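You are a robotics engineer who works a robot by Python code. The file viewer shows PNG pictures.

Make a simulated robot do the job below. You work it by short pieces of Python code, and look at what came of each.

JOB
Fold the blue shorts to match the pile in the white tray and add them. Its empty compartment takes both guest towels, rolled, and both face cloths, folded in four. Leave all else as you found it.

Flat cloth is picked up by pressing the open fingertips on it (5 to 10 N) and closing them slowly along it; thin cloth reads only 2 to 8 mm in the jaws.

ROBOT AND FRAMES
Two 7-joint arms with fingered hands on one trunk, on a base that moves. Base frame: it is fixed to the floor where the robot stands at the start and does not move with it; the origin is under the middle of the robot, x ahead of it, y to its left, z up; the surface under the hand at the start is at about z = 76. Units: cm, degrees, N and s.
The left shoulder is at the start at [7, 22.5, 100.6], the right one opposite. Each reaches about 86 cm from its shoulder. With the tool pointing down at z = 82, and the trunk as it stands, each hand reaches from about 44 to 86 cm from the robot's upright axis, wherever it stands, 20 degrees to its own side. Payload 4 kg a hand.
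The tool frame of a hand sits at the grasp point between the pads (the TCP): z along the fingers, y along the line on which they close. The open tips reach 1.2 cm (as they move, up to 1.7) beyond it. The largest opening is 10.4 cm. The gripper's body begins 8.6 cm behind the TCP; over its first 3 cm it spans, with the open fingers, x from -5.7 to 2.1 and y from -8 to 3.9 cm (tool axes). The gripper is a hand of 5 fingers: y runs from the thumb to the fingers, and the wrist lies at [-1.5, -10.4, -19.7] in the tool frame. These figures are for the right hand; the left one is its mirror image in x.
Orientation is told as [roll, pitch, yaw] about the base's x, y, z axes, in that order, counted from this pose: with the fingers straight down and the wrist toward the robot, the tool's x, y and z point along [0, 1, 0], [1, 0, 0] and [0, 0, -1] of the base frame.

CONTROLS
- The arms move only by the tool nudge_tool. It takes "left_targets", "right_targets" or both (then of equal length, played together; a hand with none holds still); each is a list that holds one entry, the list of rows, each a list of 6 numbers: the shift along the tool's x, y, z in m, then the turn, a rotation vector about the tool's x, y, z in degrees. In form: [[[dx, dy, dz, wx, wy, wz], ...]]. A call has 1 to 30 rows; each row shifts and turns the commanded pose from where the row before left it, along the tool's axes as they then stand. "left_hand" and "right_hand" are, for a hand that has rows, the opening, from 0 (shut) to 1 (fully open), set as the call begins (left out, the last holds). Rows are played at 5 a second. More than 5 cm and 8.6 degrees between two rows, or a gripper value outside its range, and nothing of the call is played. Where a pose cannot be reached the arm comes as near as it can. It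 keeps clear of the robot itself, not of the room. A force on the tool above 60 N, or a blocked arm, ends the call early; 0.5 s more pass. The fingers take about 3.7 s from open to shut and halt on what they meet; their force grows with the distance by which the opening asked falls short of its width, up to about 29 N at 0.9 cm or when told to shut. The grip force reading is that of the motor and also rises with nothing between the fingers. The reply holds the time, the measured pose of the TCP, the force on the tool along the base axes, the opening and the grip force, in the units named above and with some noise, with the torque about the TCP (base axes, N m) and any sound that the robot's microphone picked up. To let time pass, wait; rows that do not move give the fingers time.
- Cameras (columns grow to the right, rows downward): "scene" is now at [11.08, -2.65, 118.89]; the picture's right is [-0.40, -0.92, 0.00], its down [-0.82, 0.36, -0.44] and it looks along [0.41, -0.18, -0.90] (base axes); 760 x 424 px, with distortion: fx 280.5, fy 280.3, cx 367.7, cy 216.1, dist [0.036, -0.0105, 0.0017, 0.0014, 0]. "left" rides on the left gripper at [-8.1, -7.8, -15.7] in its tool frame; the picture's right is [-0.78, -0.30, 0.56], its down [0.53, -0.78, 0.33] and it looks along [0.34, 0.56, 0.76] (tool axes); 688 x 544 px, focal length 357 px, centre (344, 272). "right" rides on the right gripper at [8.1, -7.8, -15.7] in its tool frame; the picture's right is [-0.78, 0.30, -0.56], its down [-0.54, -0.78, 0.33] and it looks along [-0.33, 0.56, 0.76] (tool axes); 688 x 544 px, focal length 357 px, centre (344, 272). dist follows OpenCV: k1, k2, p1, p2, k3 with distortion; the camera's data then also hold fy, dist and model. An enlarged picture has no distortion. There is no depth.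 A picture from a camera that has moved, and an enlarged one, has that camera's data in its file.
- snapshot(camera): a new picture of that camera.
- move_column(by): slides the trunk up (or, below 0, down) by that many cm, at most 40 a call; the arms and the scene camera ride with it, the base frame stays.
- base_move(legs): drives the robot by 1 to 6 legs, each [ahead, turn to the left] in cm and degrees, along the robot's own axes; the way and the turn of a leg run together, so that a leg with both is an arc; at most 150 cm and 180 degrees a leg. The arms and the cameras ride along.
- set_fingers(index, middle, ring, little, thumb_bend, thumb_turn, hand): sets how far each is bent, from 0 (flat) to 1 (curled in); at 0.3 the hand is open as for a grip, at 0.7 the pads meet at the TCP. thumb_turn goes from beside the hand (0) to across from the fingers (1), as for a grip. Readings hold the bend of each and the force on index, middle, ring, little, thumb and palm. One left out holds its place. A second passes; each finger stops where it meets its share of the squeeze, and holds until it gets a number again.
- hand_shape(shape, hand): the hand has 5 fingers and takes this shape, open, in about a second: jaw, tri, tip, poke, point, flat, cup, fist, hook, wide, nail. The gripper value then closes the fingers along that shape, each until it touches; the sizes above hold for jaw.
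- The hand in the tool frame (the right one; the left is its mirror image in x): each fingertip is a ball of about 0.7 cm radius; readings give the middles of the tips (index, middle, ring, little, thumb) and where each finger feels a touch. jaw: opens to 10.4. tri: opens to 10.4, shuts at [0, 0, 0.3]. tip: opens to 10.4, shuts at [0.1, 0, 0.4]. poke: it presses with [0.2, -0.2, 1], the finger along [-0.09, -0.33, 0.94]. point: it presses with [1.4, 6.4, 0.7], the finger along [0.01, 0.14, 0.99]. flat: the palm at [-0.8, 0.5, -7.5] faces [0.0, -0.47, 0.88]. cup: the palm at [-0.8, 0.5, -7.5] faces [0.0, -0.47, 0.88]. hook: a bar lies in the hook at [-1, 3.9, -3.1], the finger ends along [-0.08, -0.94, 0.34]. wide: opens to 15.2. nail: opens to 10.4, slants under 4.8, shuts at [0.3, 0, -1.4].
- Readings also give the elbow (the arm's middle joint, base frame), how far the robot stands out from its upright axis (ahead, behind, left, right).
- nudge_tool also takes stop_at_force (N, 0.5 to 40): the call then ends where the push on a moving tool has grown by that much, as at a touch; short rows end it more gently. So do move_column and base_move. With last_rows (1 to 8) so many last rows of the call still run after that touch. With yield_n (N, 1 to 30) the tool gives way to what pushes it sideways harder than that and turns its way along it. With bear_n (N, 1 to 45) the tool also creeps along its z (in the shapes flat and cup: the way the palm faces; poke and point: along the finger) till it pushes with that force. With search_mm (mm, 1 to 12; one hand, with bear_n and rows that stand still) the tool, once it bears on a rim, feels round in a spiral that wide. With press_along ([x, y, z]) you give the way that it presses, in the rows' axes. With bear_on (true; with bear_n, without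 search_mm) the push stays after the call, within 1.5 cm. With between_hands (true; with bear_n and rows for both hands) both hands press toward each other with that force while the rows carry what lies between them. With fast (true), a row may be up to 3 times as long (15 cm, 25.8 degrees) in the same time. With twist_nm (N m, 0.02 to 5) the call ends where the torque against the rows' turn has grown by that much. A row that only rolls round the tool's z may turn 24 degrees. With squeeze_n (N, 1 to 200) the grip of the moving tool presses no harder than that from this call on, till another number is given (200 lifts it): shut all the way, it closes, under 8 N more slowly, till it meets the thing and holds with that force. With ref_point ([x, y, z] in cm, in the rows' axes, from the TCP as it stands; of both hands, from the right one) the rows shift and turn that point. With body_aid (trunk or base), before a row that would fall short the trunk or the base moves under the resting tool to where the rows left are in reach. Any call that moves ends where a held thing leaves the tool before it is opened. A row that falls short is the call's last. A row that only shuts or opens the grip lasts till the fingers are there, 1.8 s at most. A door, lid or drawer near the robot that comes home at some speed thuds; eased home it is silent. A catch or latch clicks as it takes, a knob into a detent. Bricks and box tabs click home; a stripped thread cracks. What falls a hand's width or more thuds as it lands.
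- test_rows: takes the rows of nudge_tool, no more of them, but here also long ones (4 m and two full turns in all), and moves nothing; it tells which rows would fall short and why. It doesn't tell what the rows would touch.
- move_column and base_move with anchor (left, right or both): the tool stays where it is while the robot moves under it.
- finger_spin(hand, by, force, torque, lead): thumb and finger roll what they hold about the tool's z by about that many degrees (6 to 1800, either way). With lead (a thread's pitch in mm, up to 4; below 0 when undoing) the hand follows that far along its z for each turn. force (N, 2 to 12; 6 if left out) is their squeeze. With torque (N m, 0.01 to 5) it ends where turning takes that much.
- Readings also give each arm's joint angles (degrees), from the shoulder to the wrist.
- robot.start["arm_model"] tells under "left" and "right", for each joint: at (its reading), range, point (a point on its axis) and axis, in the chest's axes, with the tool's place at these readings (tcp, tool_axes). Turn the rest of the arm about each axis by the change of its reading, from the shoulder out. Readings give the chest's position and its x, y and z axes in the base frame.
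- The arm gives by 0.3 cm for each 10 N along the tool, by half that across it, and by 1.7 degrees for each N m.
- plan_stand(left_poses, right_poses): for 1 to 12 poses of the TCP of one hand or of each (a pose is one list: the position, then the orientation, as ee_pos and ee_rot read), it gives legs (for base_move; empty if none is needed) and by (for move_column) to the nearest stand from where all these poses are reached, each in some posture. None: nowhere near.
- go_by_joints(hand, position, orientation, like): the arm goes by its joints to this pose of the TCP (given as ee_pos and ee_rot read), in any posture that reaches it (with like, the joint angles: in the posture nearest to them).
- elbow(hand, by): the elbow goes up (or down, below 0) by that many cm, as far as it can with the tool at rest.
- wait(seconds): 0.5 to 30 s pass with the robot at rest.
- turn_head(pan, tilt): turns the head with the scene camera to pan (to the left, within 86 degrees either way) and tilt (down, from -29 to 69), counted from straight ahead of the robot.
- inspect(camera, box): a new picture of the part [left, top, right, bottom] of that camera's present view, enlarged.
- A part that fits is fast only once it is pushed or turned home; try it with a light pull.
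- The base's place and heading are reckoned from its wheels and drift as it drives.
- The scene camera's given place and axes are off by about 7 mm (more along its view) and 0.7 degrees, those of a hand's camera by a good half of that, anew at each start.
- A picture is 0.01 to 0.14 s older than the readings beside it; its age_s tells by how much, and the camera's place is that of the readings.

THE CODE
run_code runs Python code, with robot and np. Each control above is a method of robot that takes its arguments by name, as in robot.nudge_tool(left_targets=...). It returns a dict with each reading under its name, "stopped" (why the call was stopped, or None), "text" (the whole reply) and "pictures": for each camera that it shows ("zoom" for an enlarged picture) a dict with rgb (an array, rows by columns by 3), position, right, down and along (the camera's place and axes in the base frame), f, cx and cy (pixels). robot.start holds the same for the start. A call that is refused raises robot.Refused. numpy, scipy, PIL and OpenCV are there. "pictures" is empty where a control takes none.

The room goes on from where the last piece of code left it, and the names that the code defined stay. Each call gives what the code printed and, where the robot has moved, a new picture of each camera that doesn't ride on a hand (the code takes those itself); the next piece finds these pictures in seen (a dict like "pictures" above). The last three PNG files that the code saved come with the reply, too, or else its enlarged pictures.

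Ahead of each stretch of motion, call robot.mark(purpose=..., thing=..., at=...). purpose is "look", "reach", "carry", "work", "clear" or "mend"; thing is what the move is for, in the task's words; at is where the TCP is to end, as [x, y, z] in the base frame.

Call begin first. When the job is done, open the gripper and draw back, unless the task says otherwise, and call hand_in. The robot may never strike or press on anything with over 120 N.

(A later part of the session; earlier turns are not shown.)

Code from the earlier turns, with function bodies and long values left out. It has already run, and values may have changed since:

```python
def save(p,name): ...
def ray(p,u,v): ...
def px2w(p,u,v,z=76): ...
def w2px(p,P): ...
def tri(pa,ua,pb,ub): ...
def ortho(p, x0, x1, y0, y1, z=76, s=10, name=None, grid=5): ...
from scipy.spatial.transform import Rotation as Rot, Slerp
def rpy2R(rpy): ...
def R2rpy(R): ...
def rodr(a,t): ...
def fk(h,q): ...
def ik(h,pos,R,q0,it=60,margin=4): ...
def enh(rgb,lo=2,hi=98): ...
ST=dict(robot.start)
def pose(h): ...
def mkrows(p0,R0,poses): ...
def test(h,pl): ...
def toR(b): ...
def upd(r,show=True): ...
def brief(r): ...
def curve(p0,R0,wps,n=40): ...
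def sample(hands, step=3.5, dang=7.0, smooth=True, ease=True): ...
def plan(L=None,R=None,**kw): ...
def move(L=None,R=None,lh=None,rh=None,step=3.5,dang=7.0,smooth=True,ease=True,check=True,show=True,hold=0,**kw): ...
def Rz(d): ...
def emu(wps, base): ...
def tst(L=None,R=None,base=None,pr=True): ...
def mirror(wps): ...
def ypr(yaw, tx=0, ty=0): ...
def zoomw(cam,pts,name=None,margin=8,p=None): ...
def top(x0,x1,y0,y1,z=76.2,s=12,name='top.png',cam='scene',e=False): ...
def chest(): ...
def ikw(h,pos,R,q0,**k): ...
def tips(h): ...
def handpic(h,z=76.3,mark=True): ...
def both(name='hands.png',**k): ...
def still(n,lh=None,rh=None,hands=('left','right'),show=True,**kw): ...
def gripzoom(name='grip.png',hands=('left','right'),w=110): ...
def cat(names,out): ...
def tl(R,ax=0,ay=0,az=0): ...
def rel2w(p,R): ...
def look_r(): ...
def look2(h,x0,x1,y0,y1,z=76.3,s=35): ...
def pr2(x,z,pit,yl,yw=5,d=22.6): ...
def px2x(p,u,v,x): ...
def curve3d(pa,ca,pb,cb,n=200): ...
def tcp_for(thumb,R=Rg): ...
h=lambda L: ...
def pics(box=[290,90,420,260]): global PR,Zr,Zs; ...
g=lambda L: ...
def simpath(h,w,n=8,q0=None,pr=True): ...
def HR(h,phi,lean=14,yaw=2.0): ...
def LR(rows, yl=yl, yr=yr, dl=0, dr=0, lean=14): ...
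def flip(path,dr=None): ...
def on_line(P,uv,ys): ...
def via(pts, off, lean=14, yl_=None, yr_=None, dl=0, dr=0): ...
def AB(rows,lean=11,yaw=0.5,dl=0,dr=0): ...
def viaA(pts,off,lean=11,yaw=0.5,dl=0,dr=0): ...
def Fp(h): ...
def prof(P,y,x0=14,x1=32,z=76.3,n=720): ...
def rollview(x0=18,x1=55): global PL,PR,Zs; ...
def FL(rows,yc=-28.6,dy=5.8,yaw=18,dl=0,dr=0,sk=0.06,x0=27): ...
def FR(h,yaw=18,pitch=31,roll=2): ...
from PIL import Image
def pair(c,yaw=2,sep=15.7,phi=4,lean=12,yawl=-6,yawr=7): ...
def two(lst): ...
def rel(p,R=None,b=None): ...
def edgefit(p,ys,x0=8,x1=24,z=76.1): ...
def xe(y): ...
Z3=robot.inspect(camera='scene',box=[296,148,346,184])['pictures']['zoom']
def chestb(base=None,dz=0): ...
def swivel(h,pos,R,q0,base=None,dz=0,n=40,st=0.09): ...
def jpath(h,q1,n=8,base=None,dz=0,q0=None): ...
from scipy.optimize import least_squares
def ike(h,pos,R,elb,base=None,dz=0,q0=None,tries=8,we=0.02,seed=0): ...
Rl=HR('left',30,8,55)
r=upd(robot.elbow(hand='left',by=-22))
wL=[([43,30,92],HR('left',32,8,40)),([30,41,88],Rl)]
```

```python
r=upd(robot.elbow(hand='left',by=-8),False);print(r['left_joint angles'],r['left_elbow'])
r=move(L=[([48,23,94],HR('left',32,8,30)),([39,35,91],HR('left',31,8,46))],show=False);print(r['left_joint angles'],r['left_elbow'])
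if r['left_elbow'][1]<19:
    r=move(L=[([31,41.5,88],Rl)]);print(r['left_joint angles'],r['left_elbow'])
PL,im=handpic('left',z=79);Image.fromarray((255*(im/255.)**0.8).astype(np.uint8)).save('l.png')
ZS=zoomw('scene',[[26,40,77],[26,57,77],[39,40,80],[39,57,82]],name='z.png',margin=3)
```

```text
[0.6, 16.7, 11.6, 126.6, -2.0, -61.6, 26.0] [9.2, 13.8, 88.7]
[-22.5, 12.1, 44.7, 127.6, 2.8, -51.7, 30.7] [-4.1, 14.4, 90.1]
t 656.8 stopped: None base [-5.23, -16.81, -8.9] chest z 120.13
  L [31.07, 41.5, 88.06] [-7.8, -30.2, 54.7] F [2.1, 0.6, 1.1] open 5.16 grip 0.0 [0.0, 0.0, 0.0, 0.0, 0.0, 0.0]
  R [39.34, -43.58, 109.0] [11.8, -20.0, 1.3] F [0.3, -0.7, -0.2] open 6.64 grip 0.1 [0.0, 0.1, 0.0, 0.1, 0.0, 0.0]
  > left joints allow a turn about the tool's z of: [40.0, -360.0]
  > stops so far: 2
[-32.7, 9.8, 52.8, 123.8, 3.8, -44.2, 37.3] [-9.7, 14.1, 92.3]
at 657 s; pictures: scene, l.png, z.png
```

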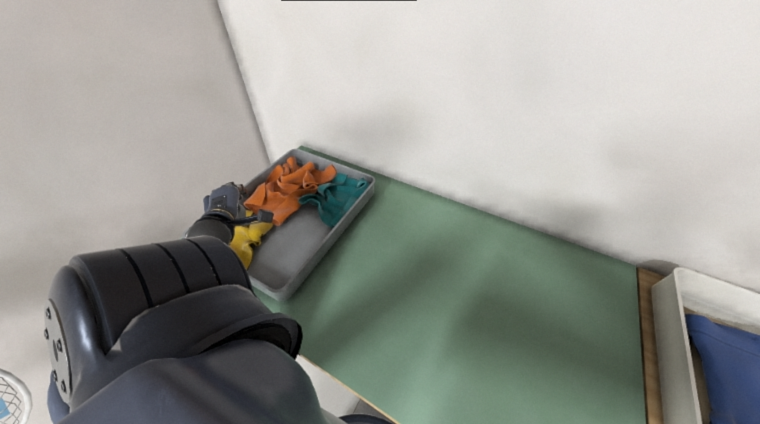

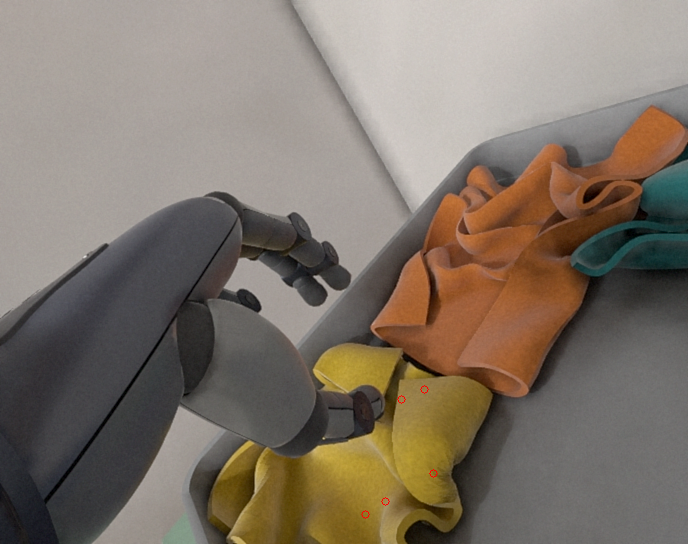

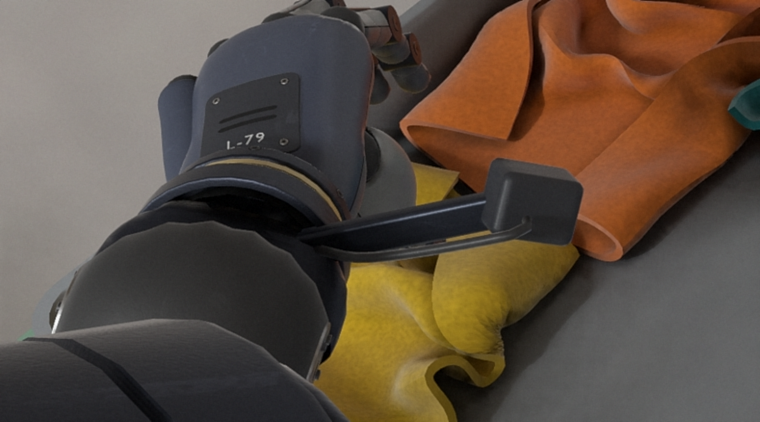

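```python
ZL=robot.inspect(camera='left',box=[300,320,510,470])['pictures']['zoom'];Image.fromarray(enh(ZL['rgb'])).save('z.png');print(ZL['rgb'].shape,ZL['position'],Z3['position'])
```

```text
(544, 688, 3) [27.22 25.76 98.54] [ -0.25  -9.88 128.53]
at 657 s; pictures: z.png
```

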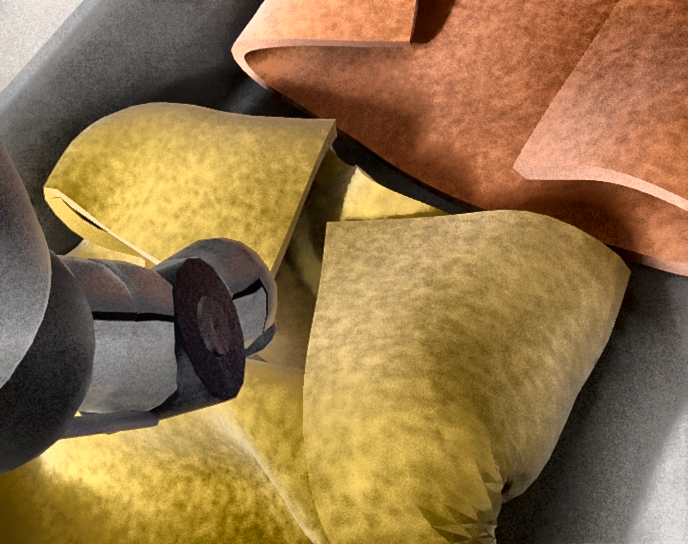

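```python
for n,a,b in (('F1',(320,260),(255,330)),('F1far',(434,144),(335,120)),('F2',(406,221),(328,222)),('fold',(140,97),(46,188)),('F2base',(640,325),(630,267)),('or corner',(531,106),(412,42)),('or2',(585,238),(514,166))):
    print(n,*tri(Z3,a,ZL,b))
print(tips('left').round(1))
```

```text
F1 [30.24762978 44.36068945 80.06887623] 0.0912699511589622
F1far [35.8121131  47.74106961 78.87307258] 0.38716455940879585
F2 [33.40163522 45.65652199 78.93044387] 0.37014741687131597
fold [29.55459885 50.21782171 82.15667779] 0.5627156191013477
F2base [36.23924317 40.22645414 77.24742908] 0.04800982417283617
or corner [39.18127224 48.30905311 78.05159032] 0.4049032649420167
or2 [37.53726614 44.19804964 76.95244149] 0.2966192617837752
[[33.6 43.4 89.5]
 [32.2 44.5 89.2]
 [26.6 40.7 92.3]
 [25.3 41.3 92.5]
 [29.5 39.2 86.1]]
at 657 s; pictures: none, as the robot has not moved
```

```python
Rl=HR('left',35,8,52)
r=move(L=[([30.2,42.6,83.6],Rl)],lh=0.42,step=1.6,show=False);print(r['left_elbow'],r['left_opening'],tips('left').round(1))
PL,im=handpic('left',z=79);Image.fromarray((255*(im/255.)**0.8).astype(np.uint8)).save('l.png')
ZL2=robot.inspect(camera='left',box=[290,260,530,450])['pictures']['zoom'];Image.fromarray(enh(ZL2['rgb'])).save('z.png');print(ZL2['position'])
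```

```text
[-10.7, 12.0, 92.2] 4.3 [[32.5 44.  85.1]
 [31.2 45.1 84.8]
 [25.5 41.8 87.4]
 [24.3 42.2 87.8]
 [28.9 40.7 81.7]]
[25.11 26.41 92.93]
at 658 s; pictures: scene, l.png, z.png
```

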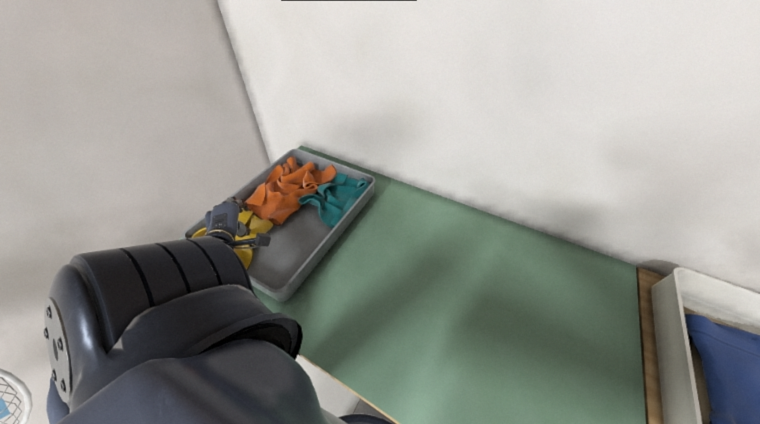

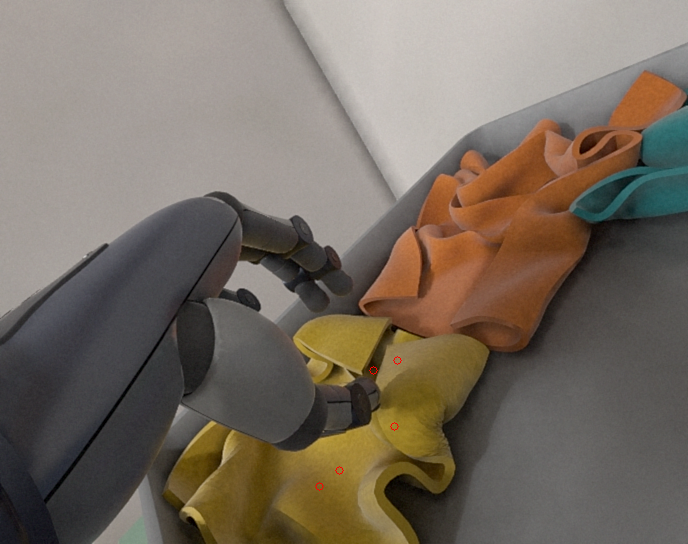

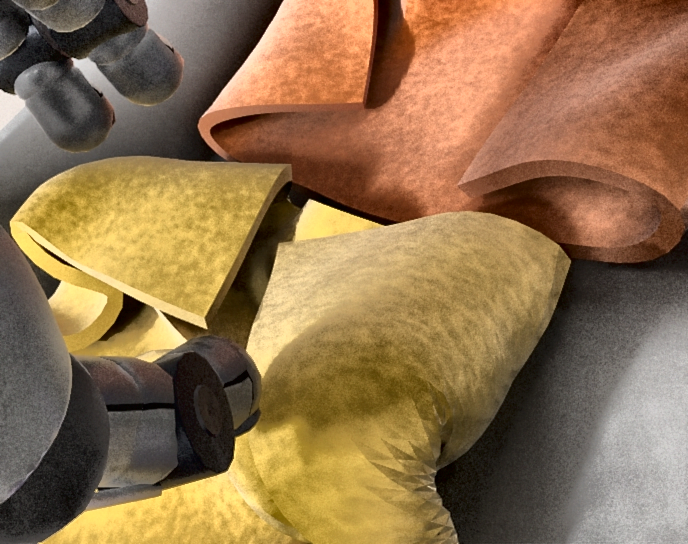

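```python
for n,a,b,c in (('F1',(205,319),(255,330),(320,260)),('F1far',(291,165),(335,120),(434,144)),('F2',(280,242),(328,222),(406,221)),('fold',(11,222),(46,188),(140,97)),('F2base',(571,259),(630,267),(640,325)),('or corner',(364,102),(412,42),(531,106)),('under',(160,311),None,(253,212))):
    print(n,tri(ZL2,a,ZL,b) if b else '',tri(ZL2,a,Z3,c))
```

```text
F1 (array([30.19730782, 44.07955578, 80.40283229]), np.float64(0.018098348183930406)) (array([30.21585845, 44.21936953, 80.21890062]), np.float64(0.15066807919812414))
F1far (array([35.95423346, 48.27334092, 78.66448839]), np.float64(0.008210827826133974)) (array([34.77934192, 45.93262079, 80.18906928]), np.float64(0.02281491918832774))
F2 (array([33.39383724, 45.90320865, 78.95584243]), np.float64(0.024929159584227485)) (array([32.47616233, 43.87895673, 80.34986582]), np.float64(0.1549135816968004))
fold (array([29.65351155, 51.00675262, 81.98572404]), np.float64(0.07490127350087505)) (array([29.20146846, 49.30628905, 82.64501952]), np.float64(0.30593428926203287))
F2base (array([36.23143733, 40.25356236, 77.2323732 ]), np.float64(0.0049239667717616035)) (array([36.57492197, 40.66305774, 76.7722029 ]), np.float64(0.02711463313892076))
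or corner (array([39.2480994 , 48.65498586, 78.02735443]), np.float64(0.03522475458776705)) (array([37.64500912, 46.01319401, 79.80166905]), np.float64(0.16112468499275331))
under  (array([30.54587326, 47.74238153, 79.11207451]), np.float64(0.33250751405984025))
at 658 s; pictures: none, as the robot has not moved
```

```python
Rl=HR('left',39,8,58)
th=np.array([0,-2.45,0.45])
print(ST['left_fingertips'])
def byth(T,R,th=th): return (np.array(T)-R@th,R)
r=move(L=[byth([29.1,42.3,79.9],Rl),byth([29.6,43.4,79.1],Rl)],lh=0.33,step=0.8,show=False,stop_at_force=8)
print(r['stopped'],r['left_ft_force'],r['left_elbow'],r['left_opening'],tips('left').round(1))
ZL3=robot.inspect(camera='left',box=[250,250,460,416])['pictures']['zoom'];Image.fromarray(enh(ZL3['rgb'])).save('z.png')
```

```text
[[-0.91, 2.93, 0.4], [0.86, 2.85, 0.41], [2.51, -0.69, -5.45], [3.63, -0.83, -6.19], [-0.03, -2.93, 0.29]]
None [4.2, -1.2, 4.1] [-6.4, 8.4, 89.5] 3.34 [[32.3 46.  82.3]
 [30.9 47.2 82.1]
 [25.7 43.4 84.5]
 [24.4 43.6 84.8]
 [29.5 43.4 79.2]]
at 660 s; pictures: scene, z.png
```

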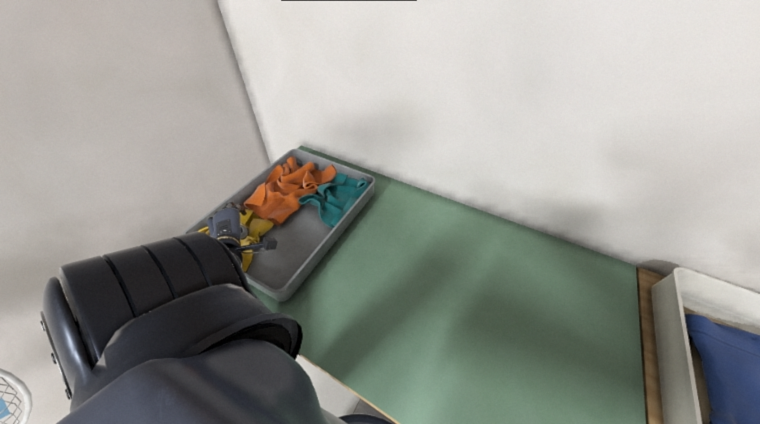

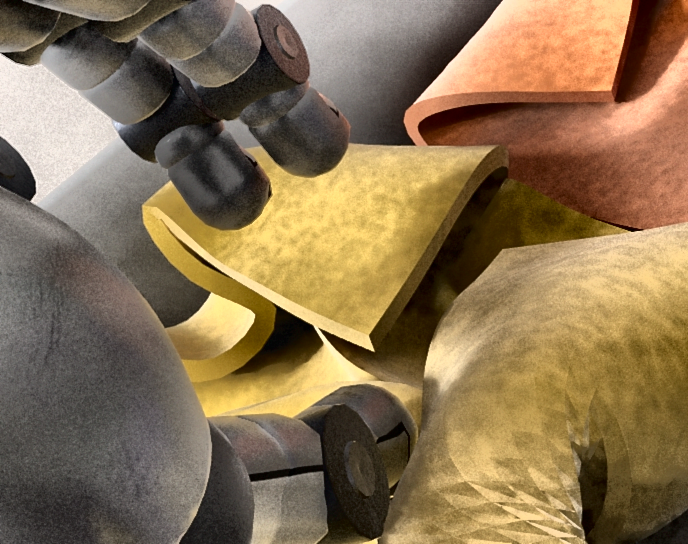

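```python
for n,a,b,c in (('F1',(370,337),(205,319),(255,330)),('F1far',(500,146),(291,165),(335,120)),('fold',(144,206),(11,222),(46,188)),('or',(613,92),(364,102),(412,42)),('under',(316,327),(160,311),None)):
    print(n,tri(ZL3,a,ZL2,b),tri(ZL3,a,ZL,c) if c else '')
print(w2px(ZL3,tips('left')).round(0))
```

```text
F1 (array([30.96628867, 46.42504484, 78.75617705]), np.float64(0.17413902056327818)) (array([30.44017351, 44.57218413, 79.84430569]), np.float64(0.34554828446857744))
F1far (array([35.12168085, 46.37686678, 79.90354902]), np.float64(0.2063192786819248)) (array([35.64377534, 47.36143323, 79.44458951]), np.float64(0.07525110795072196))
fold (array([29.75138374, 51.1915857 , 81.95207586]), np.float64(0.20684578188641048)) (array([29.72477033, 50.7382898 , 82.12731564]), np.float64(0.12721290095178664))
or (array([39.68218149, 49.32516761, 77.58987032]), np.float64(0.04857283592204678)) (array([39.35341504, 48.775567  , 77.88849464]), np.float64(0.04309506915010054))
under (array([30.53654807, 47.71247256, 78.98802101]), np.float64(0.15046859246953628)) 
[[ 328.  146.]
 [ 248.  196.]
 [ -50.  347.]
 [-152.  388.]
 [ 374.  436.]]
at 660 s; pictures: none, as the robot has not moved
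```

```python
Rl=HR('left',35,8,58)
r=move(L=[byth([30.0,44.2,78.1],Rl),byth([30.5,45.5,77.85],Rl),byth([31.1,46.8,77.9],Rl)],step=0.7,show=False,stop_at_force=9)
print(r['stopped'],r['left_ft_force'],r['left_elbow'],r['left_opening'],tips('left').round(1))
ZL4=robot.inspect(camera='left',box=[250,250,460,416])['pictures']['zoom'];Image.fromarray(enh(ZL4['rgb'])).save('z.png')
```

```text
None [0.7, -1.2, 6.3] [-5.0, 13.1, 90.0] 3.35 [[34.  49.6 81. ]
 [32.6 50.7 80.8]
 [27.4 47.1 83.5]
 [26.1 47.4 83.9]
 [31.1 46.8 78.1]]
at 662 s; pictures: scene, z.png
```

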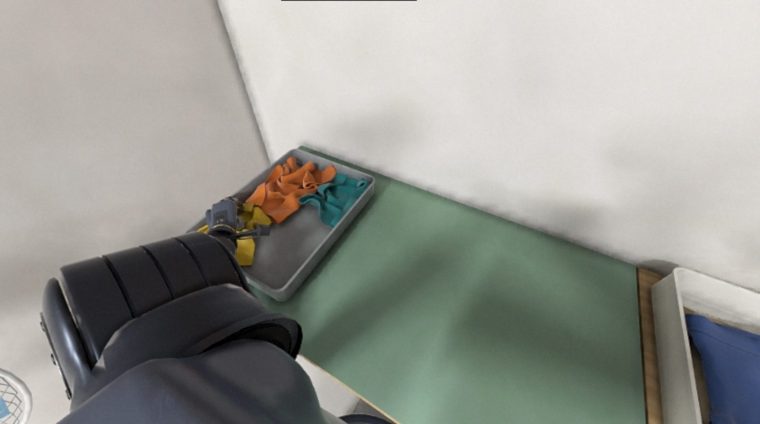

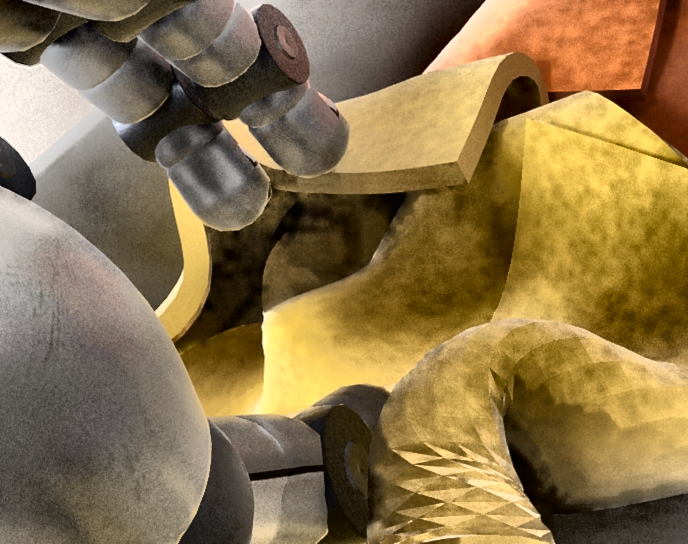

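```python
ZS=zoomw('scene',[[28,42,77],[28,57,77],[40,42,80],[40,57,82]],margin=3);Image.fromarray(enh(ZS['rgb'])).save('z.png')
PL,im=handpic('left',mark=False);Image.fromarray((255*(im/255.)**0.8).astype(np.uint8)).save('l.png')
o=np.array(ZL4['position']);d=ray(ZL4,460,165);d/=np.linalg.norm(d);print([(o+d*t).round(1) for t in (20,22,24,26)])
print(w2px(ZS,np.array([o+d*t for t in (20,22,24,26)])).round(0))
```

```text
[array([35.2, 48.2, 79.7]), array([35.9, 49.8, 78.8]), array([36.6, 51.4, 77.9]), array([37.3, 53.1, 76.9])]
[[415. 197.]
 [408. 188.]
 [402. 178.]
 [396. 169.]]
at 662 s; pictures: z.png, l.png
```

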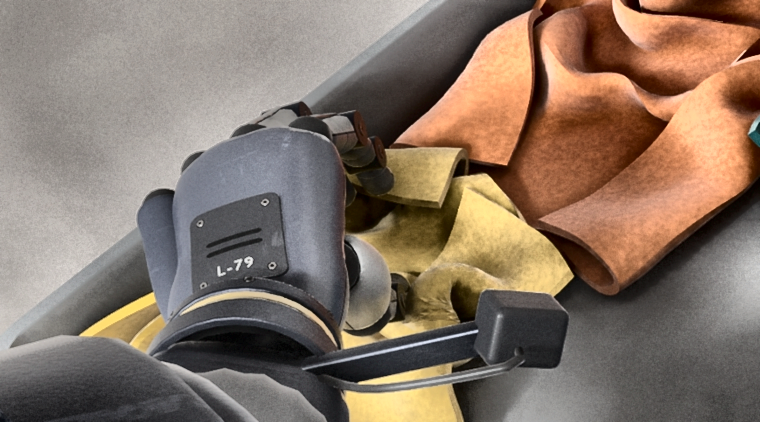

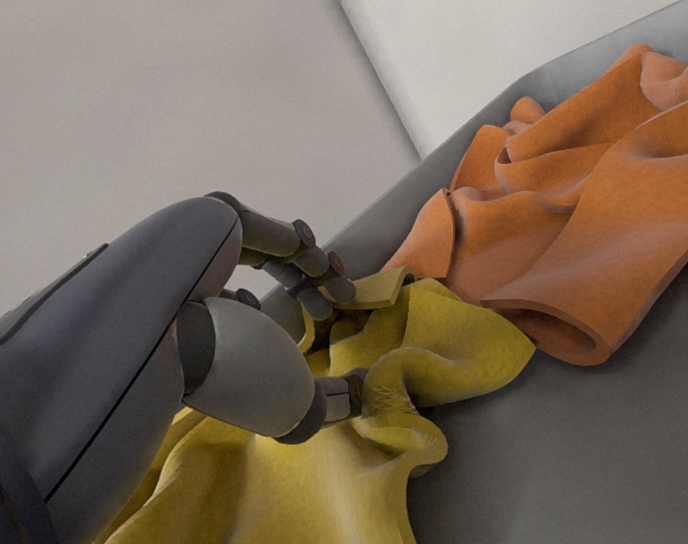

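```python
r=move(L=[byth([31.2,46.5,79.3],Rl),byth([33.2,46.6,79.9],Rl),byth([34.2,47.0,79.2],Rl)],step=0.9,show=False,stop_at_force=9)
print(r['stopped'],r['left_ft_force'],r['left_elbow'],r['left_opening'],tips('left').round(1))
ZL5=robot.inspect(camera='left',box=[250,250,460,416])['pictures']['zoom'];Image.fromarray(enh(ZL5['rgb'])).save('z.png')
ZS=zoomw('scene',[[28,42,77],[28,57,77],[40,42,80],[40,57,82]],margin=3);Image.fromarray(enh(ZS['rgb'])).save('z2.png')
```

```text
None [3.5, -1.0, 3.6] [-2.4, 13.9, 89.5] 3.29 [[37.1 49.8 82. ]
 [35.7 50.9 81.8]
 [30.5 47.3 84.6]
 [29.3 47.6 85. ]
 [34.2 46.9 79.2]]
at 665 s; pictures: scene, z.png, z2.png
```

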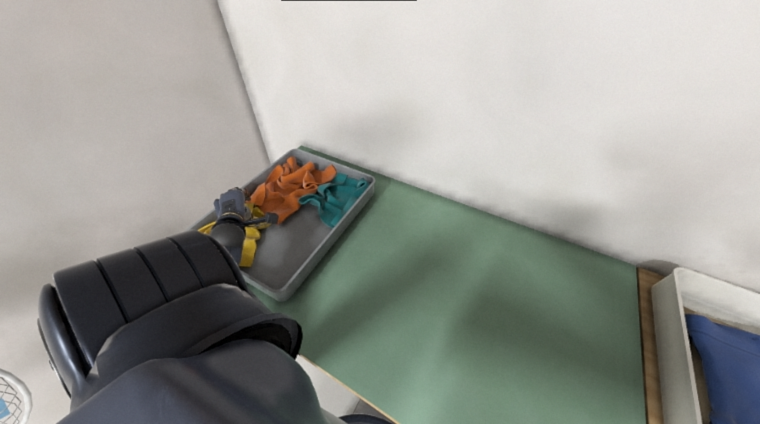

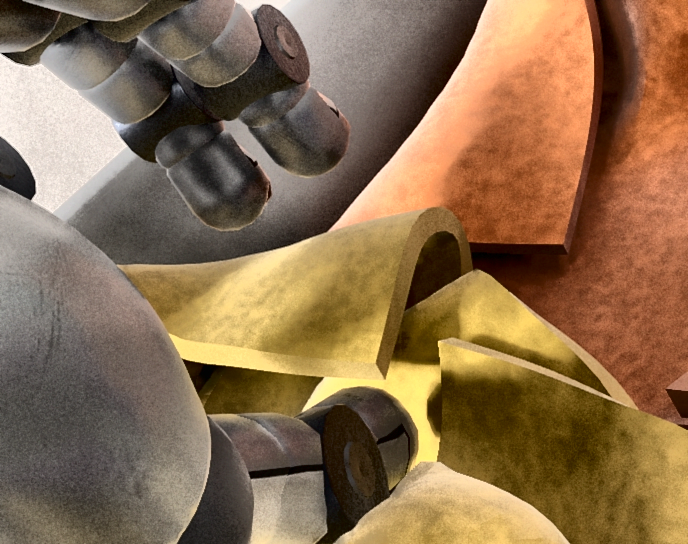

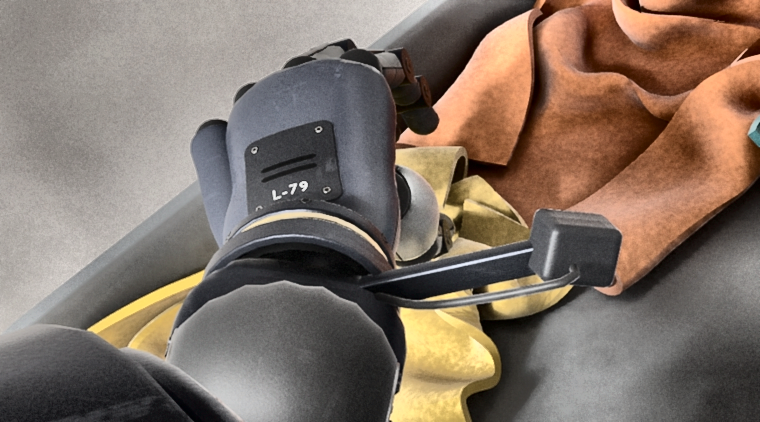

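```python
print(tri(ZL5,(378,366),ZL4,(460,165)),tri(ZL5,(440,208),ZL4,(512,53)),tri(ZL5,(478,270),ZL4,(590,92)),tri(ZL5,(565,245),ZL4,(642,88)))
o=np.array(ZL5['position']);d=ray(ZL5,378,366);d/=np.linalg.norm(d);print([(o+d*t).round(1) for t in (18,19,20,21,22)],np.linalg.norm(tips('left')[4]-o))
```

```text
(array([34.67916135, 46.55219046, 80.45333332]), np.float64(0.3110458331337359)) (array([38.05001735, 49.7005748 , 79.73393971]), np.float64(0.1861480108902909)) (array([36.78941588, 46.04536545, 80.42477356]), np.float64(0.27178619438911217)) (array([39.09065336, 48.14277886, 78.28154629]), np.float64(0.043225006978287545))
[array([34.8, 46.6, 80.2]), array([35. , 47.5, 79.7]), array([35.1, 48.3, 79.1]), array([35.3, 49.1, 78.6]), array([35.5, 49.9, 78. ])] 18.705635220964723
at 665 s; pictures: none, as the robot has not moved
```

```python
r=move(L=[byth([34.7,48.8,78.9],Rl)],step=0.7,show=False,stop_at_force=9)
print(r['stopped'],r['left_ft_force'],r['left_elbow'],r['left_opening'],tips('left').round(1))
ZL6=robot.inspect(camera='left',box=[250,250,460,416])['pictures']['zoom'];Image.fromarray(enh(ZL6['rgb'])).save('z.png')
```

```text
None [2.1, -2.4, 2.7] [-1.7, 15.4, 89.7] 3.29 [[37.5 51.6 81.9]
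 [36.1 52.8 81.6]
 [31.  49.2 84.4]
 [29.7 49.4 84.8]
 [34.6 48.8 79. ]]
at 666 s; pictures: scene, z.png
```

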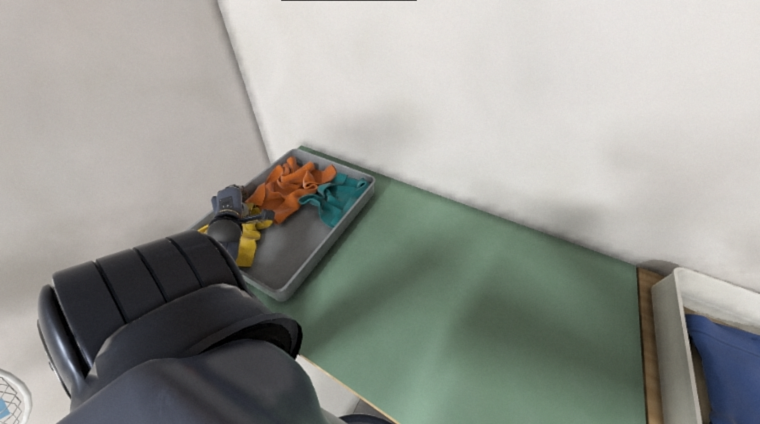

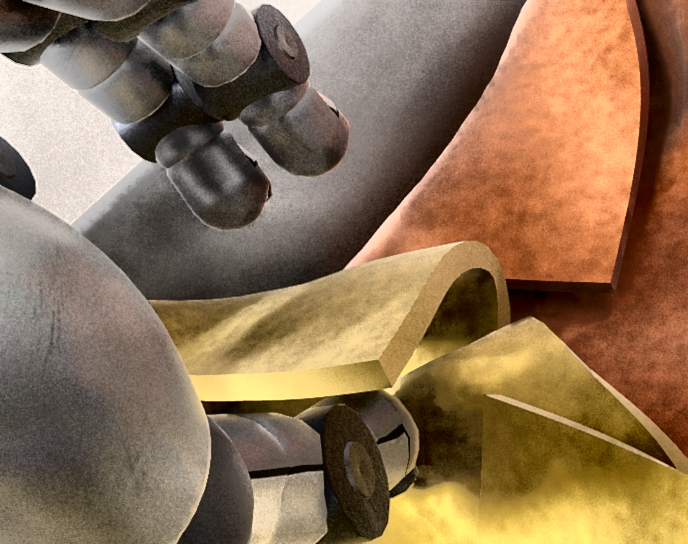

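```python
p0,R0=pose('left')
r=move(L=[(p0-0.8*R0[:,1],Rl)],lh=0.0,squeeze_n=10,step=0.14,ease=False,hold=3)
ZL7=robot.inspect(camera='left',box=[250,250,460,416])['pictures']['zoom'];Image.fromarray(enh(ZL7['rgb'])).save('z.png')
```

```text
t 668.3 stopped: None base [-5.23, -16.81, -8.9] chest z 120.14
  L [35.21, 49.78, 80.23] [-7.7, -35.0, 57.8] F [3.0, 0.0, 2.6] open 0.0 grip 10.0 [0.1, 0.0, 0.0, 0.1, 0.1, 0.0]
  R [39.33, -43.57, 109.0] [11.8, -20.0, 1.3] F [0.4, -0.5, -0.1] open 6.64 grip 0.1 [0.0, 0.1, 0.0, 0.0, 0.0, 0.1]
  > left joints allow a turn about the tool's z of: [310.0, -360.0]
  > stops so far: 2
at 668 s; pictures: scene, z.png
```

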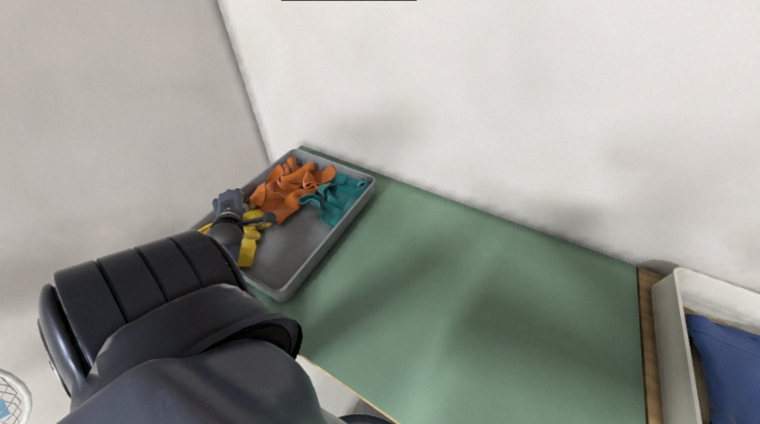

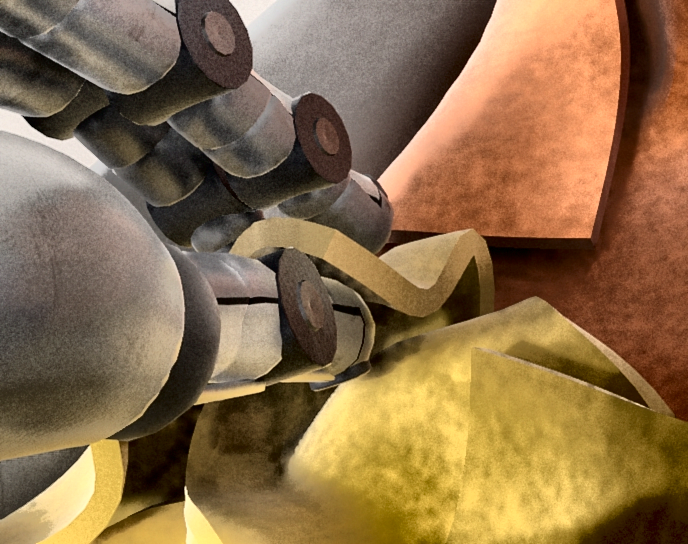

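```python
TA=3.5
def TF(u,v,z,y0=-30):
    return np.array([xe(y0),y0,z])+Rz(TA)@[u,v,0]
def LT(tx,lam,yaw=-90): return Rz(TA)@ypr(yaw,tx,-lam)
Lc=27
for b,dz in (([-32,-22.5,-12],-6),([-29,-22,-15],-6)):
    print(b,dz)
    qL=[80,30,-80,70,60,-70,0];qR=[88,50,-90,120,60,-80,60]
    for nm,v,z,tl_,tr_ in (('air',-5,104.5,0,15),('mid',7,90,0,15),('end',-4,78.5,15,28)):
        a=ike('left',TF(Lc-4,v,z),LT(tl_,25),rel([35,30,105],b=b),base=b,dz=dz,q0=qL,tries=3)
        c=ike('right',TF(-0.7,v,z),LT(tr_,35),rel([25,-35,105],b=b),base=b,dz=dz,q0=qR,tries=3)
        print(nm,a[:1],c[:1])
    for h,v,e in (('left',6.5,[10,42,95]),('right',-3.5,[10,-42,95])):
        print('under',h,ike(h,TF(-0.3,v,76.6),HR(h,66,20,TA),rel(e,b=b),base=b,dz=dz,tries=4)[:2])
```

```text
[-32, -22.5, -12] -6
air [(array([ 78.,   9., -42.,  59.,  59., -77., -48.]), array([ 12.,  -5., 109.]), np.float64(0.01))] []
mid [(array([ 57.,  27., -41.,  75.,  64., -68., -55.]), array([ 8.,  6., 99.]), np.float64(0.016))] []
end [(array([ 72.,   8., -84.,  46.,  67., -48., -37.]), array([ 11.,  -6., 104.]), np.float64(0.007))] [(array([ 60.,  27., -92., 114.,  23., -86., 167.]), array([ -7., -64.,  99.]), np.float64(0.021))]
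under left [(array([ 13.,  31., -75.,  98., -89., -75., 122.]), array([-10.,  12.,  86.]), np.float64(0.024))]
under right [(array([  17.,   31.,  -68.,   91., -112.,  -42.,  150.]), array([-24., -63.,  86.]), np.float64(0.026)), (array([ 17.,  31., -68.,  91.,  68.,  42., -30.]), array([-24., -63.,  86.]), np.float64(0.026))]
[-29, -22, -15] -6
air [(array([ 73.,  13., -38.,  72.,  55., -82., -41.]), array([ 16.,  -4., 106.]), np.float64(0.003))] []
mid [(array([ 49.,  30., -33.,  87.,  59., -73., -50.]), array([10.,  7., 96.]), np.float64(0.033))] []
end [(array([ 72.,  17., -85.,  62.,  60., -51., -25.]), array([ 15.,  -2., 104.]), np.float64(0.002))] [(array([ 58.,  27., -93., 117.,  21., -88., 167.]), array([ -6., -65.,  98.]), np.float64(0.022))]
under left [(array([ 12.,  33., -79., 101., -89., -82., 120.]), array([-6., 12., 86.]), np.float64(0.02))]
under right [(array([  15.,   32.,  -70.,   94., -113.,  -42.,  150.]), array([-24., -63.,  86.]), np.float64(0.024)), (array([ 15.,  32., -70.,  94.,  67.,  42., -30.]), array([-24., -63.,  86.]), np.float64(0.024))]
at 668 s; pictures: none, as the robot has not moved
```

```python
for b,dz in (([-31,-22.5,-12],-6),([-31,-22.5,-12],0)):
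    print(b,dz)
    qL=[80,30,-80,70,60,-70,0];qR=[60,30,-90,115,20,-80,130]
    for nm,v,z,RL_,RR_ in (('air',8,104.5,LT(-10,25),LT(10,40,-60)),('mid',-4,90,LT(-20,22),LT(10,40,-55)),('end',7,78.5,LT(-42,18),LT(5,50,-30))):
        a=ike('left',TF(Lc-4,v,z),RL_,rel([30,30,100],b=b),base=b,dz=dz,q0=qL,tries=3)
        c=ike('right',TF(-0.7,v,z),RR_,rel([20,-35,100],b=b),base=b,dz=dz,q0=qR,tries=3)
        print(nm,a[:1],c[:1])
```

```text
[-31, -22.5, -12] -6
air [(array([ 61.,  15., -10.,  77.,  56., -93., -62.]), array([ 11.,   0., 100.]), np.float64(0.008))] []
mid [(array([ 57.,  16., -38.,  62.,  79., -58., -69.]), array([ 9.,  0., 98.]), np.float64(0.006))] [(array([  46.,   21.,  -77.,  126.,  -15., -108.,  120.]), array([ -8., -60.,  92.]), np.float64(0.033))]
end [(array([  51.,   20.,  -34.,   29.,  123.,  -72., -121.]), array([ 8.,  3., 96.]), np.float64(0.007))] [(array([ 38.,   8., -99.,  99., -46., -94., 121.]), array([-10., -53.,  88.]), np.float64(0.059))]
[-31, -22.5, -12] 0
air [(array([ 53.,  14.,  -9.,  79.,  55., -89., -66.]), array([  9.,   0., 103.]), np.float64(0.005))] [(array([  26.,  -18.,  -59.,  115.,  -48., -110.,   86.]), array([-12., -37.,  93.]), np.float64(0.142))]
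mid [(array([ 51.,  12., -31.,  57.,  76., -57., -78.]), array([  8.,  -2., 101.]), np.float64(0.003))] [(array([ 34.,  21., -75., 120., -24., -99., 119.]), array([-13., -60.,  95.]), np.float64(0.013))]
end [] [(array([ 30.,   7., -96.,  88., -53., -87., 127.]), array([-13., -51.,  92.]), np.float64(0.039))]
at 668 s; pictures: none, as the robot has not moved
```

```python
import time
LO=np.radians([-50,-10,-135,30,-145,-100,-150]);HI=np.radians([150,130,135,132,145,-15,150])
def comfy(h,pos,R,base,dz,q0,zmin=86):
    c,C=chestb(base,dz);pc=C.T@(np.array(pos,float)-c);Rc=C.T@toR(R)
    def f(q):
        p_,R_,P,A=fk(h,q);ez=(C@P[3]+c)[2]
        return np.r_[p_-pc,20*Rot.from_matrix(Rc@R_.T).as_rotvec(),3*np.maximum(LO-q,0),3*np.maximum(q-HI,0),0.05*max(zmin-ez,0),0.01*(q-np.radians(q0))]
    s=least_squares(f,np.radians(q0),max_nfev=40)
    v=np.degrees(max(np.max(LO-s.x),np.max(s.x-HI)))+10*np.linalg.norm(s.fun[:6])
    return round(v,0),np.degrees(s.x).round(0),(C@fk(h,s.x)[2][3]+c).round(0)
KP=(('air',8,104.5,LT(-10,25),LT(10,35,-62)),('mid',-4,90,LT(-20,22),LT(10,35,-58)),('end',7,78.5,LT(-40,18),LT(5,45,-35)))
t0=time.time();res=[]
for H in (-15,-25,-35):
  for bx in (-34,-29,-24):
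    for by in (-22,-14,-6,2):
        b=[bx,by,H];vs=[]
        for nm,v,z,RL_,RR_ in KP:
            vs.append(comfy('left',TF(Lc-4,v,z),RL_,b,-4,[60,20,-40,70,60,-70,-50])[0])
            vs.append(comfy('right',TF(-0.7,v,z),RR_,b,-4,[50,25,-80,110,0,-80,110])[0])
        res.append((max(vs),b,vs))
res.sort(key=lambda a:a[0]);print(time.time()-t0)
for a in res[:14]:print(a[0],a[1],[int(v) for v in a[2]])
```

```text
4.455334663391113
-1.0 [-34, 2, -35] [-29, -1, -14, -29, -5, -26]
0.0 [-29, 2, -25] [-28, 0, -11, -10, -11, -22]
0.0 [-34, -6, -35] [-26, 0, -32, -23, -16, -20]
0.0 [-29, -6, -35] [-24, 0, -37, -15, -35, -26]
0.0 [-29, 2, -35] [-25, 0, -27, -18, -27, -26]
1.0 [-34, -14, -25] [-25, 1, -29, -9, -4, -18]
1.0 [-34, -14, -35] [-25, 1, -40, -14, -20, -9]
1.0 [-24, 2, -35] [-21, 1, -28, -9, -26, -21]
2.0 [-29, -6, -25] [-25, 2, -23, -7, -23, -23]
2.0 [-29, -14, -35] [-24, 2, -39, -9, -31, -14]
3.0 [-24, -6, -35] [-21, 3, -38, -5, -30, -22]
5.0 [-34, -6, -25] [-28, 0, -14, -17, 5, -25]
6.0 [-34, -22, -25] [-22, 6, -38, -2, -5, -5]
8.0 [-29, -6, -15] [-24, 8, -8, 0, -3, -16]
at 668 s; pictures: none, as the robot has not moved
```

```python
robot.mark(purpose='carry',thing='yellow face cloth',at=[57,-20,118])
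wL=[([35.5,48,88],HR('left',35,8,55)),([44,38,101],HR('left',35,8,38)),([57,14,114],HR('left',35,5,5)),([58,-20,118],HR('left',35,0,-45))]
simpath('left',wL);tst(L=wL)
r=move(L=wL[:2],step=3.0,show=False);print(r['stopped'],r['left_elbow'],r['left_opening'],r['left_finger_force'])
PL,im=handpic('left',mark=False);Image.fromarray((255*(im/255.)**0.8).astype(np.uint8)).save('l.png')
```

```text
[-25.2  17.7  53.3 109.3   3.  -36.5  35.8] 0.0 elbow [-4.8 17.8 91.6]
[-24.4  34.9  49.1 124.3  18.  -55.7  35.2] 0.0 elbow [-1.  25.8 95.7]
[ 21.8  65.3  -0.3 123.8  33.4 -66.2  46.6] 0.01 elbow [ 16.9  33.  108.1]
[ 62.2  30.7 -36.3 106.6  49.5 -62.8  18.1] 0.0 elbow [ 33.9  16.  108. ]
every row is in reach
None [-1.2, 26.2, 96.1] 0.0 10.1
at 671 s; pictures: scene, l.png
```

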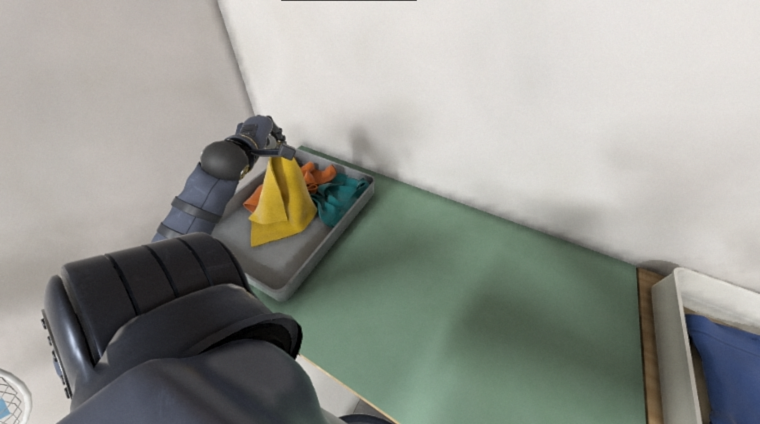

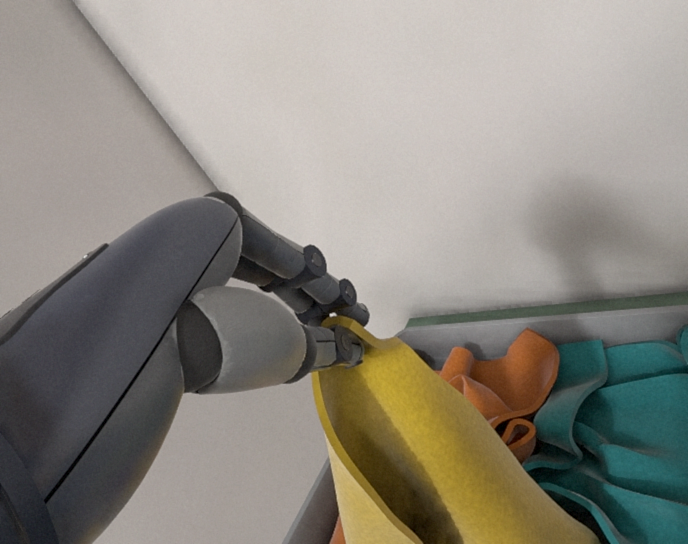

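```python
wL=[([48,33,112],HR('left',35,8,30)),([57,12,119],HR('left',35,5,0)),([59,-18,119],HR('left',35,0,-45))]
RH=Rz(-35)@ypr(0,68,0)
wR=[rel([49,-22,106],HR('right',15,30,0)),rel([52,-22,99],Rz(-20)@ypr(0,50,-5)),rel([56,-16,95],RH)]
simpath('left',wL);simpath('right',wR)
r=move(L=wL,R=wR,rh=0.55,step=3.5,show=False);print(r['stopped'],r['left_elbow'],r['left_opening'],r['left_finger_force'])
r=upd(robot.base_move(legs=[[-2,17],[-22,0],[-4,-35]]))
upd(robot.turn_head(pan=8,tilt=36),False)
p=robot.snapshot(camera='scene')['pictures']['scene']
c=pose('left')[0]
ZS=zoomw('scene',[c+[0,12,4],c+[0,-12,4],c+[0,14,-42],c+[0,-14,-42],c+[-10,0,-42]],name='z.png')
PR,im=handpic('right',mark=False);Image.fromarray((255*(im/255.)**0.8).astype(np.uint8)).save('r.png')
```

```text
[-17.6  53.6  49.4 126.5  30.9 -69.3  39.1] 0.0 elbow [  5.4  32.3 102.2]
[ -7.7 106.1  15.7 121.7  42.5 -41.7  76.5] 0.02 elbow [ 13.5  35.2 129.5]
[-45.3 140.8  45.9 104.8  32.  -10.7  92. ] 0.0 elbow [ 28.   20.9 137.8]
[ 80.4  84.2 -82.3 132.5  57.  -35.9  71.1] 0.03 elbow [ -1.3 -73.  119.5]
[ 63.4  79.8 -83.2 126.7  20.5 -27.5 121.8] 0.01 elbow [  0.5 -72.8 116.9]
[ 42.3  61.5 -72.6 120.6 -17.3 -41.9 162.7] 0.0 elbow [  6.1 -69.6 107.7]
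None [28.2, 21.0, 137.4] 0.0 9.9
t 681.1 stopped: None base [-32.66, -19.27, -27.3] chest z 120.15
  L [28.12, -40.64, 118.87] [0.0, -34.7, -63.4] F [-1.8, -0.9, 0.0] open 0.0 grip 9.7 [0.1, 0.0, 0.1, 0.0, 0.1, 0.0]
  R [9.85, -59.1, 94.96] [68.0, 0.0, -62.3] F [0.4, 0.5, 0.7] open 5.62 grip 0.1 [0.0, 0.0, 0.1, 0.0, 0.0, 0.0]
  > stops so far: 2
at 685 s; pictures: scene, z.png, r.png
```

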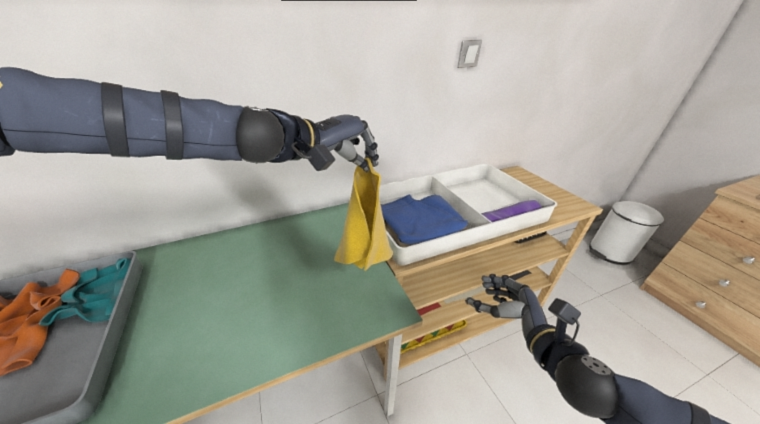

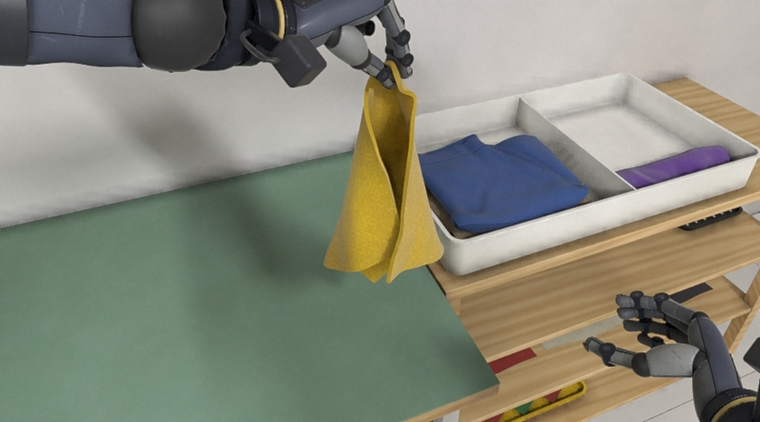

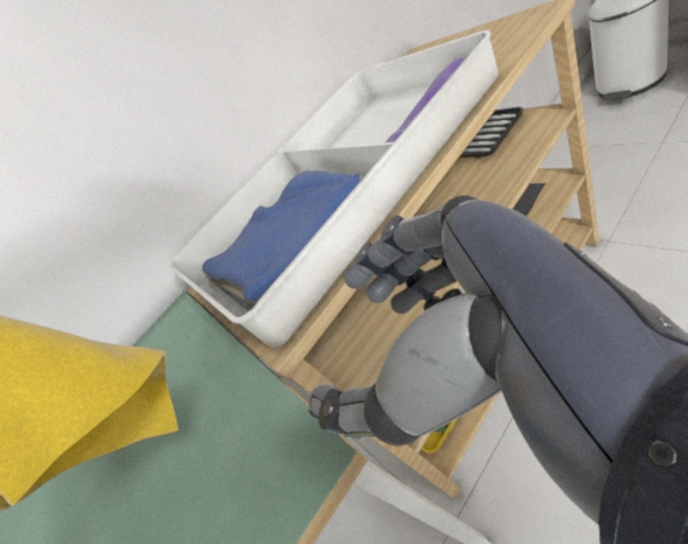

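```python
ZS2=robot.inspect(camera='scene',box=[325,215,405,280])['pictures']['zoom'];Image.fromarray(enh(ZS2['rgb'])).save('z.png')
ZR=robot.inspect(camera='right',box=[0,300,240,544])['pictures']['zoom'];Image.fromarray(enh(ZR['rgb'])).save('r.png')
print(tri(ZS,(390,281),PR,(10,505)),tri(ZS,(443,252),PR,(165,353)),tri(ZS,(374,282),PR,(178,430)))
print(ST['left_joint angles'],ST['right_joint angles'])
```

```text
(array([ 21.67281808, -38.44449977,  96.75042999]), np.float64(0.4186973564689106)) (array([ 29.11751384, -48.5065615 ,  92.07555555]), np.float64(0.8360908732651238)) (array([ 35.42509437, -40.68763603,  81.75634187]), np.float64(0.7841010733057463))
[-46.2, 140.3, 47.1, 104.6, 36.6, -11.1, 86.7] [37.7, 60.8, -67.3, 120.6, -16.0, -41.2, 159.2]
at 689 s; pictures: z.png, r.png
```

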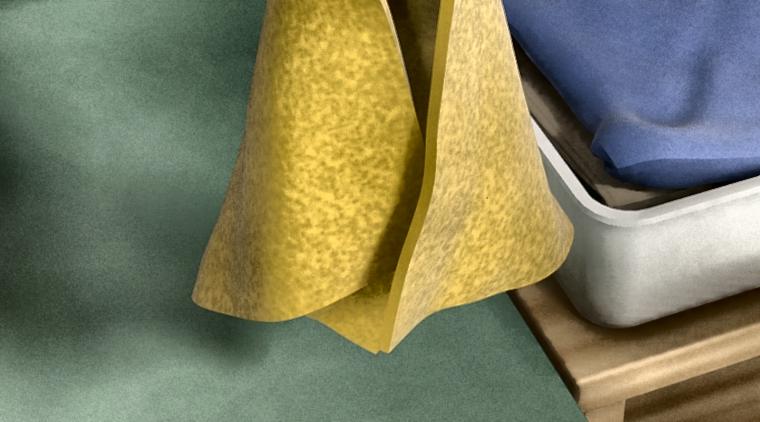

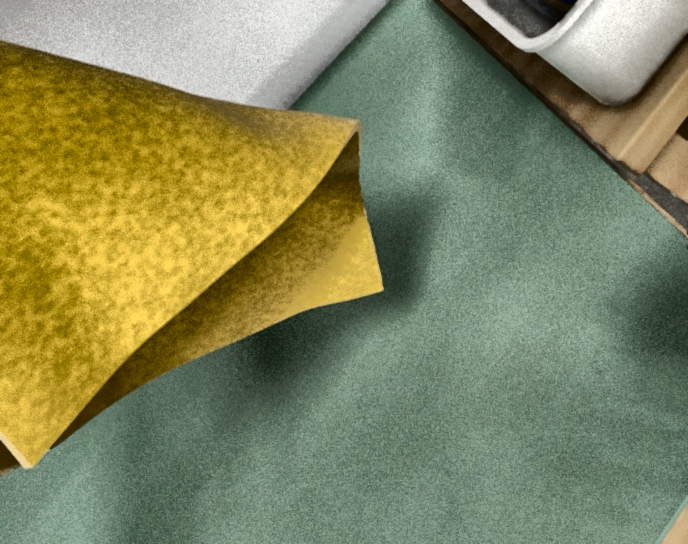

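```python
print(curve3d(ZS2,[(388,352),(410,331),(437,312),(480,300),(540,282)],ZR,[(33,468),(70,420),(120,365),(200,300),(280,228),(355,130)]).round(1))
print(tri(ZS2,(388,352),ZR,(33,468)),tri(ZS2,(403,285),ZR,(0,432)))
B=tri(ZS2,(388,352),ZR,(33,468))[0]
for yaw in (-30,-15,0):
  for el in (18,0,-15):
    Rg=Rz(yaw-90)@ypr(0,90-el,0)
    print(yaw,el,comfy('right',B+[1.5,-0.5,1.2],Rg,ST['robot x, y, heading'],0,ST['right_joint angles']))
```

```text
[[ 22.6 -38.6  95.8   0. ]
 [ 23.7 -39.8  95.4   0. ]
 [ 25.2 -41.4  94.3   0. ]
 [ 25.8 -43.3  93.8   0. ]
 [ 26.1 -45.9  93.6   0. ]]
(array([ 21.74160261, -38.25569986,  96.35109398]), np.float64(0.6290928272669467)) (array([ 22.41200544, -38.92318795,  97.9931433 ]), np.float64(1.610853056694214))
-30 18 (np.float64(16.0), array([  34.,  -24.,  -55.,   66.,  -63., -105.,  157.]), array([-14., -37.,  96.]))
-30 0 (np.float64(28.0), array([  32.,  -23.,  -58.,   60.,  -75., -100.,  174.]), array([-15., -37.,  95.]))
-30 -15 (np.float64(47.0), array([  33.,  -24.,  -61.,   49.,  -82., -101.,  191.]), array([-14., -37.,  96.]))
-15 18 (np.float64(3.0), array([ 34., -13., -62.,  83., -53., -98., 152.]), array([-16., -43.,  94.]))
-15 0 (np.float64(19.0), array([ 22., -16., -54.,  77., -79., -82., 167.]), array([-20., -39.,  92.]))
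-15 -15 (np.float64(42.0), array([ 25., -15., -59.,  67., -87., -84., 187.]), array([-19., -40.,  92.]))
0 18 (np.float64(0.0), array([ 36.,  -1., -67.,  95., -41., -90., 150.]), array([-17., -49.,  94.]))
0 0 (np.float64(11.0), array([ 12., -13., -45.,  89., -79., -57., 160.]), array([-25., -38.,  89.]))
0 -15 (np.float64(41.0), array([ 17.,  -9., -52.,  80., -90., -63., 185.]), array([-24., -41.,  90.]))
at 689 s; pictures: none, as the robot has not moved
```

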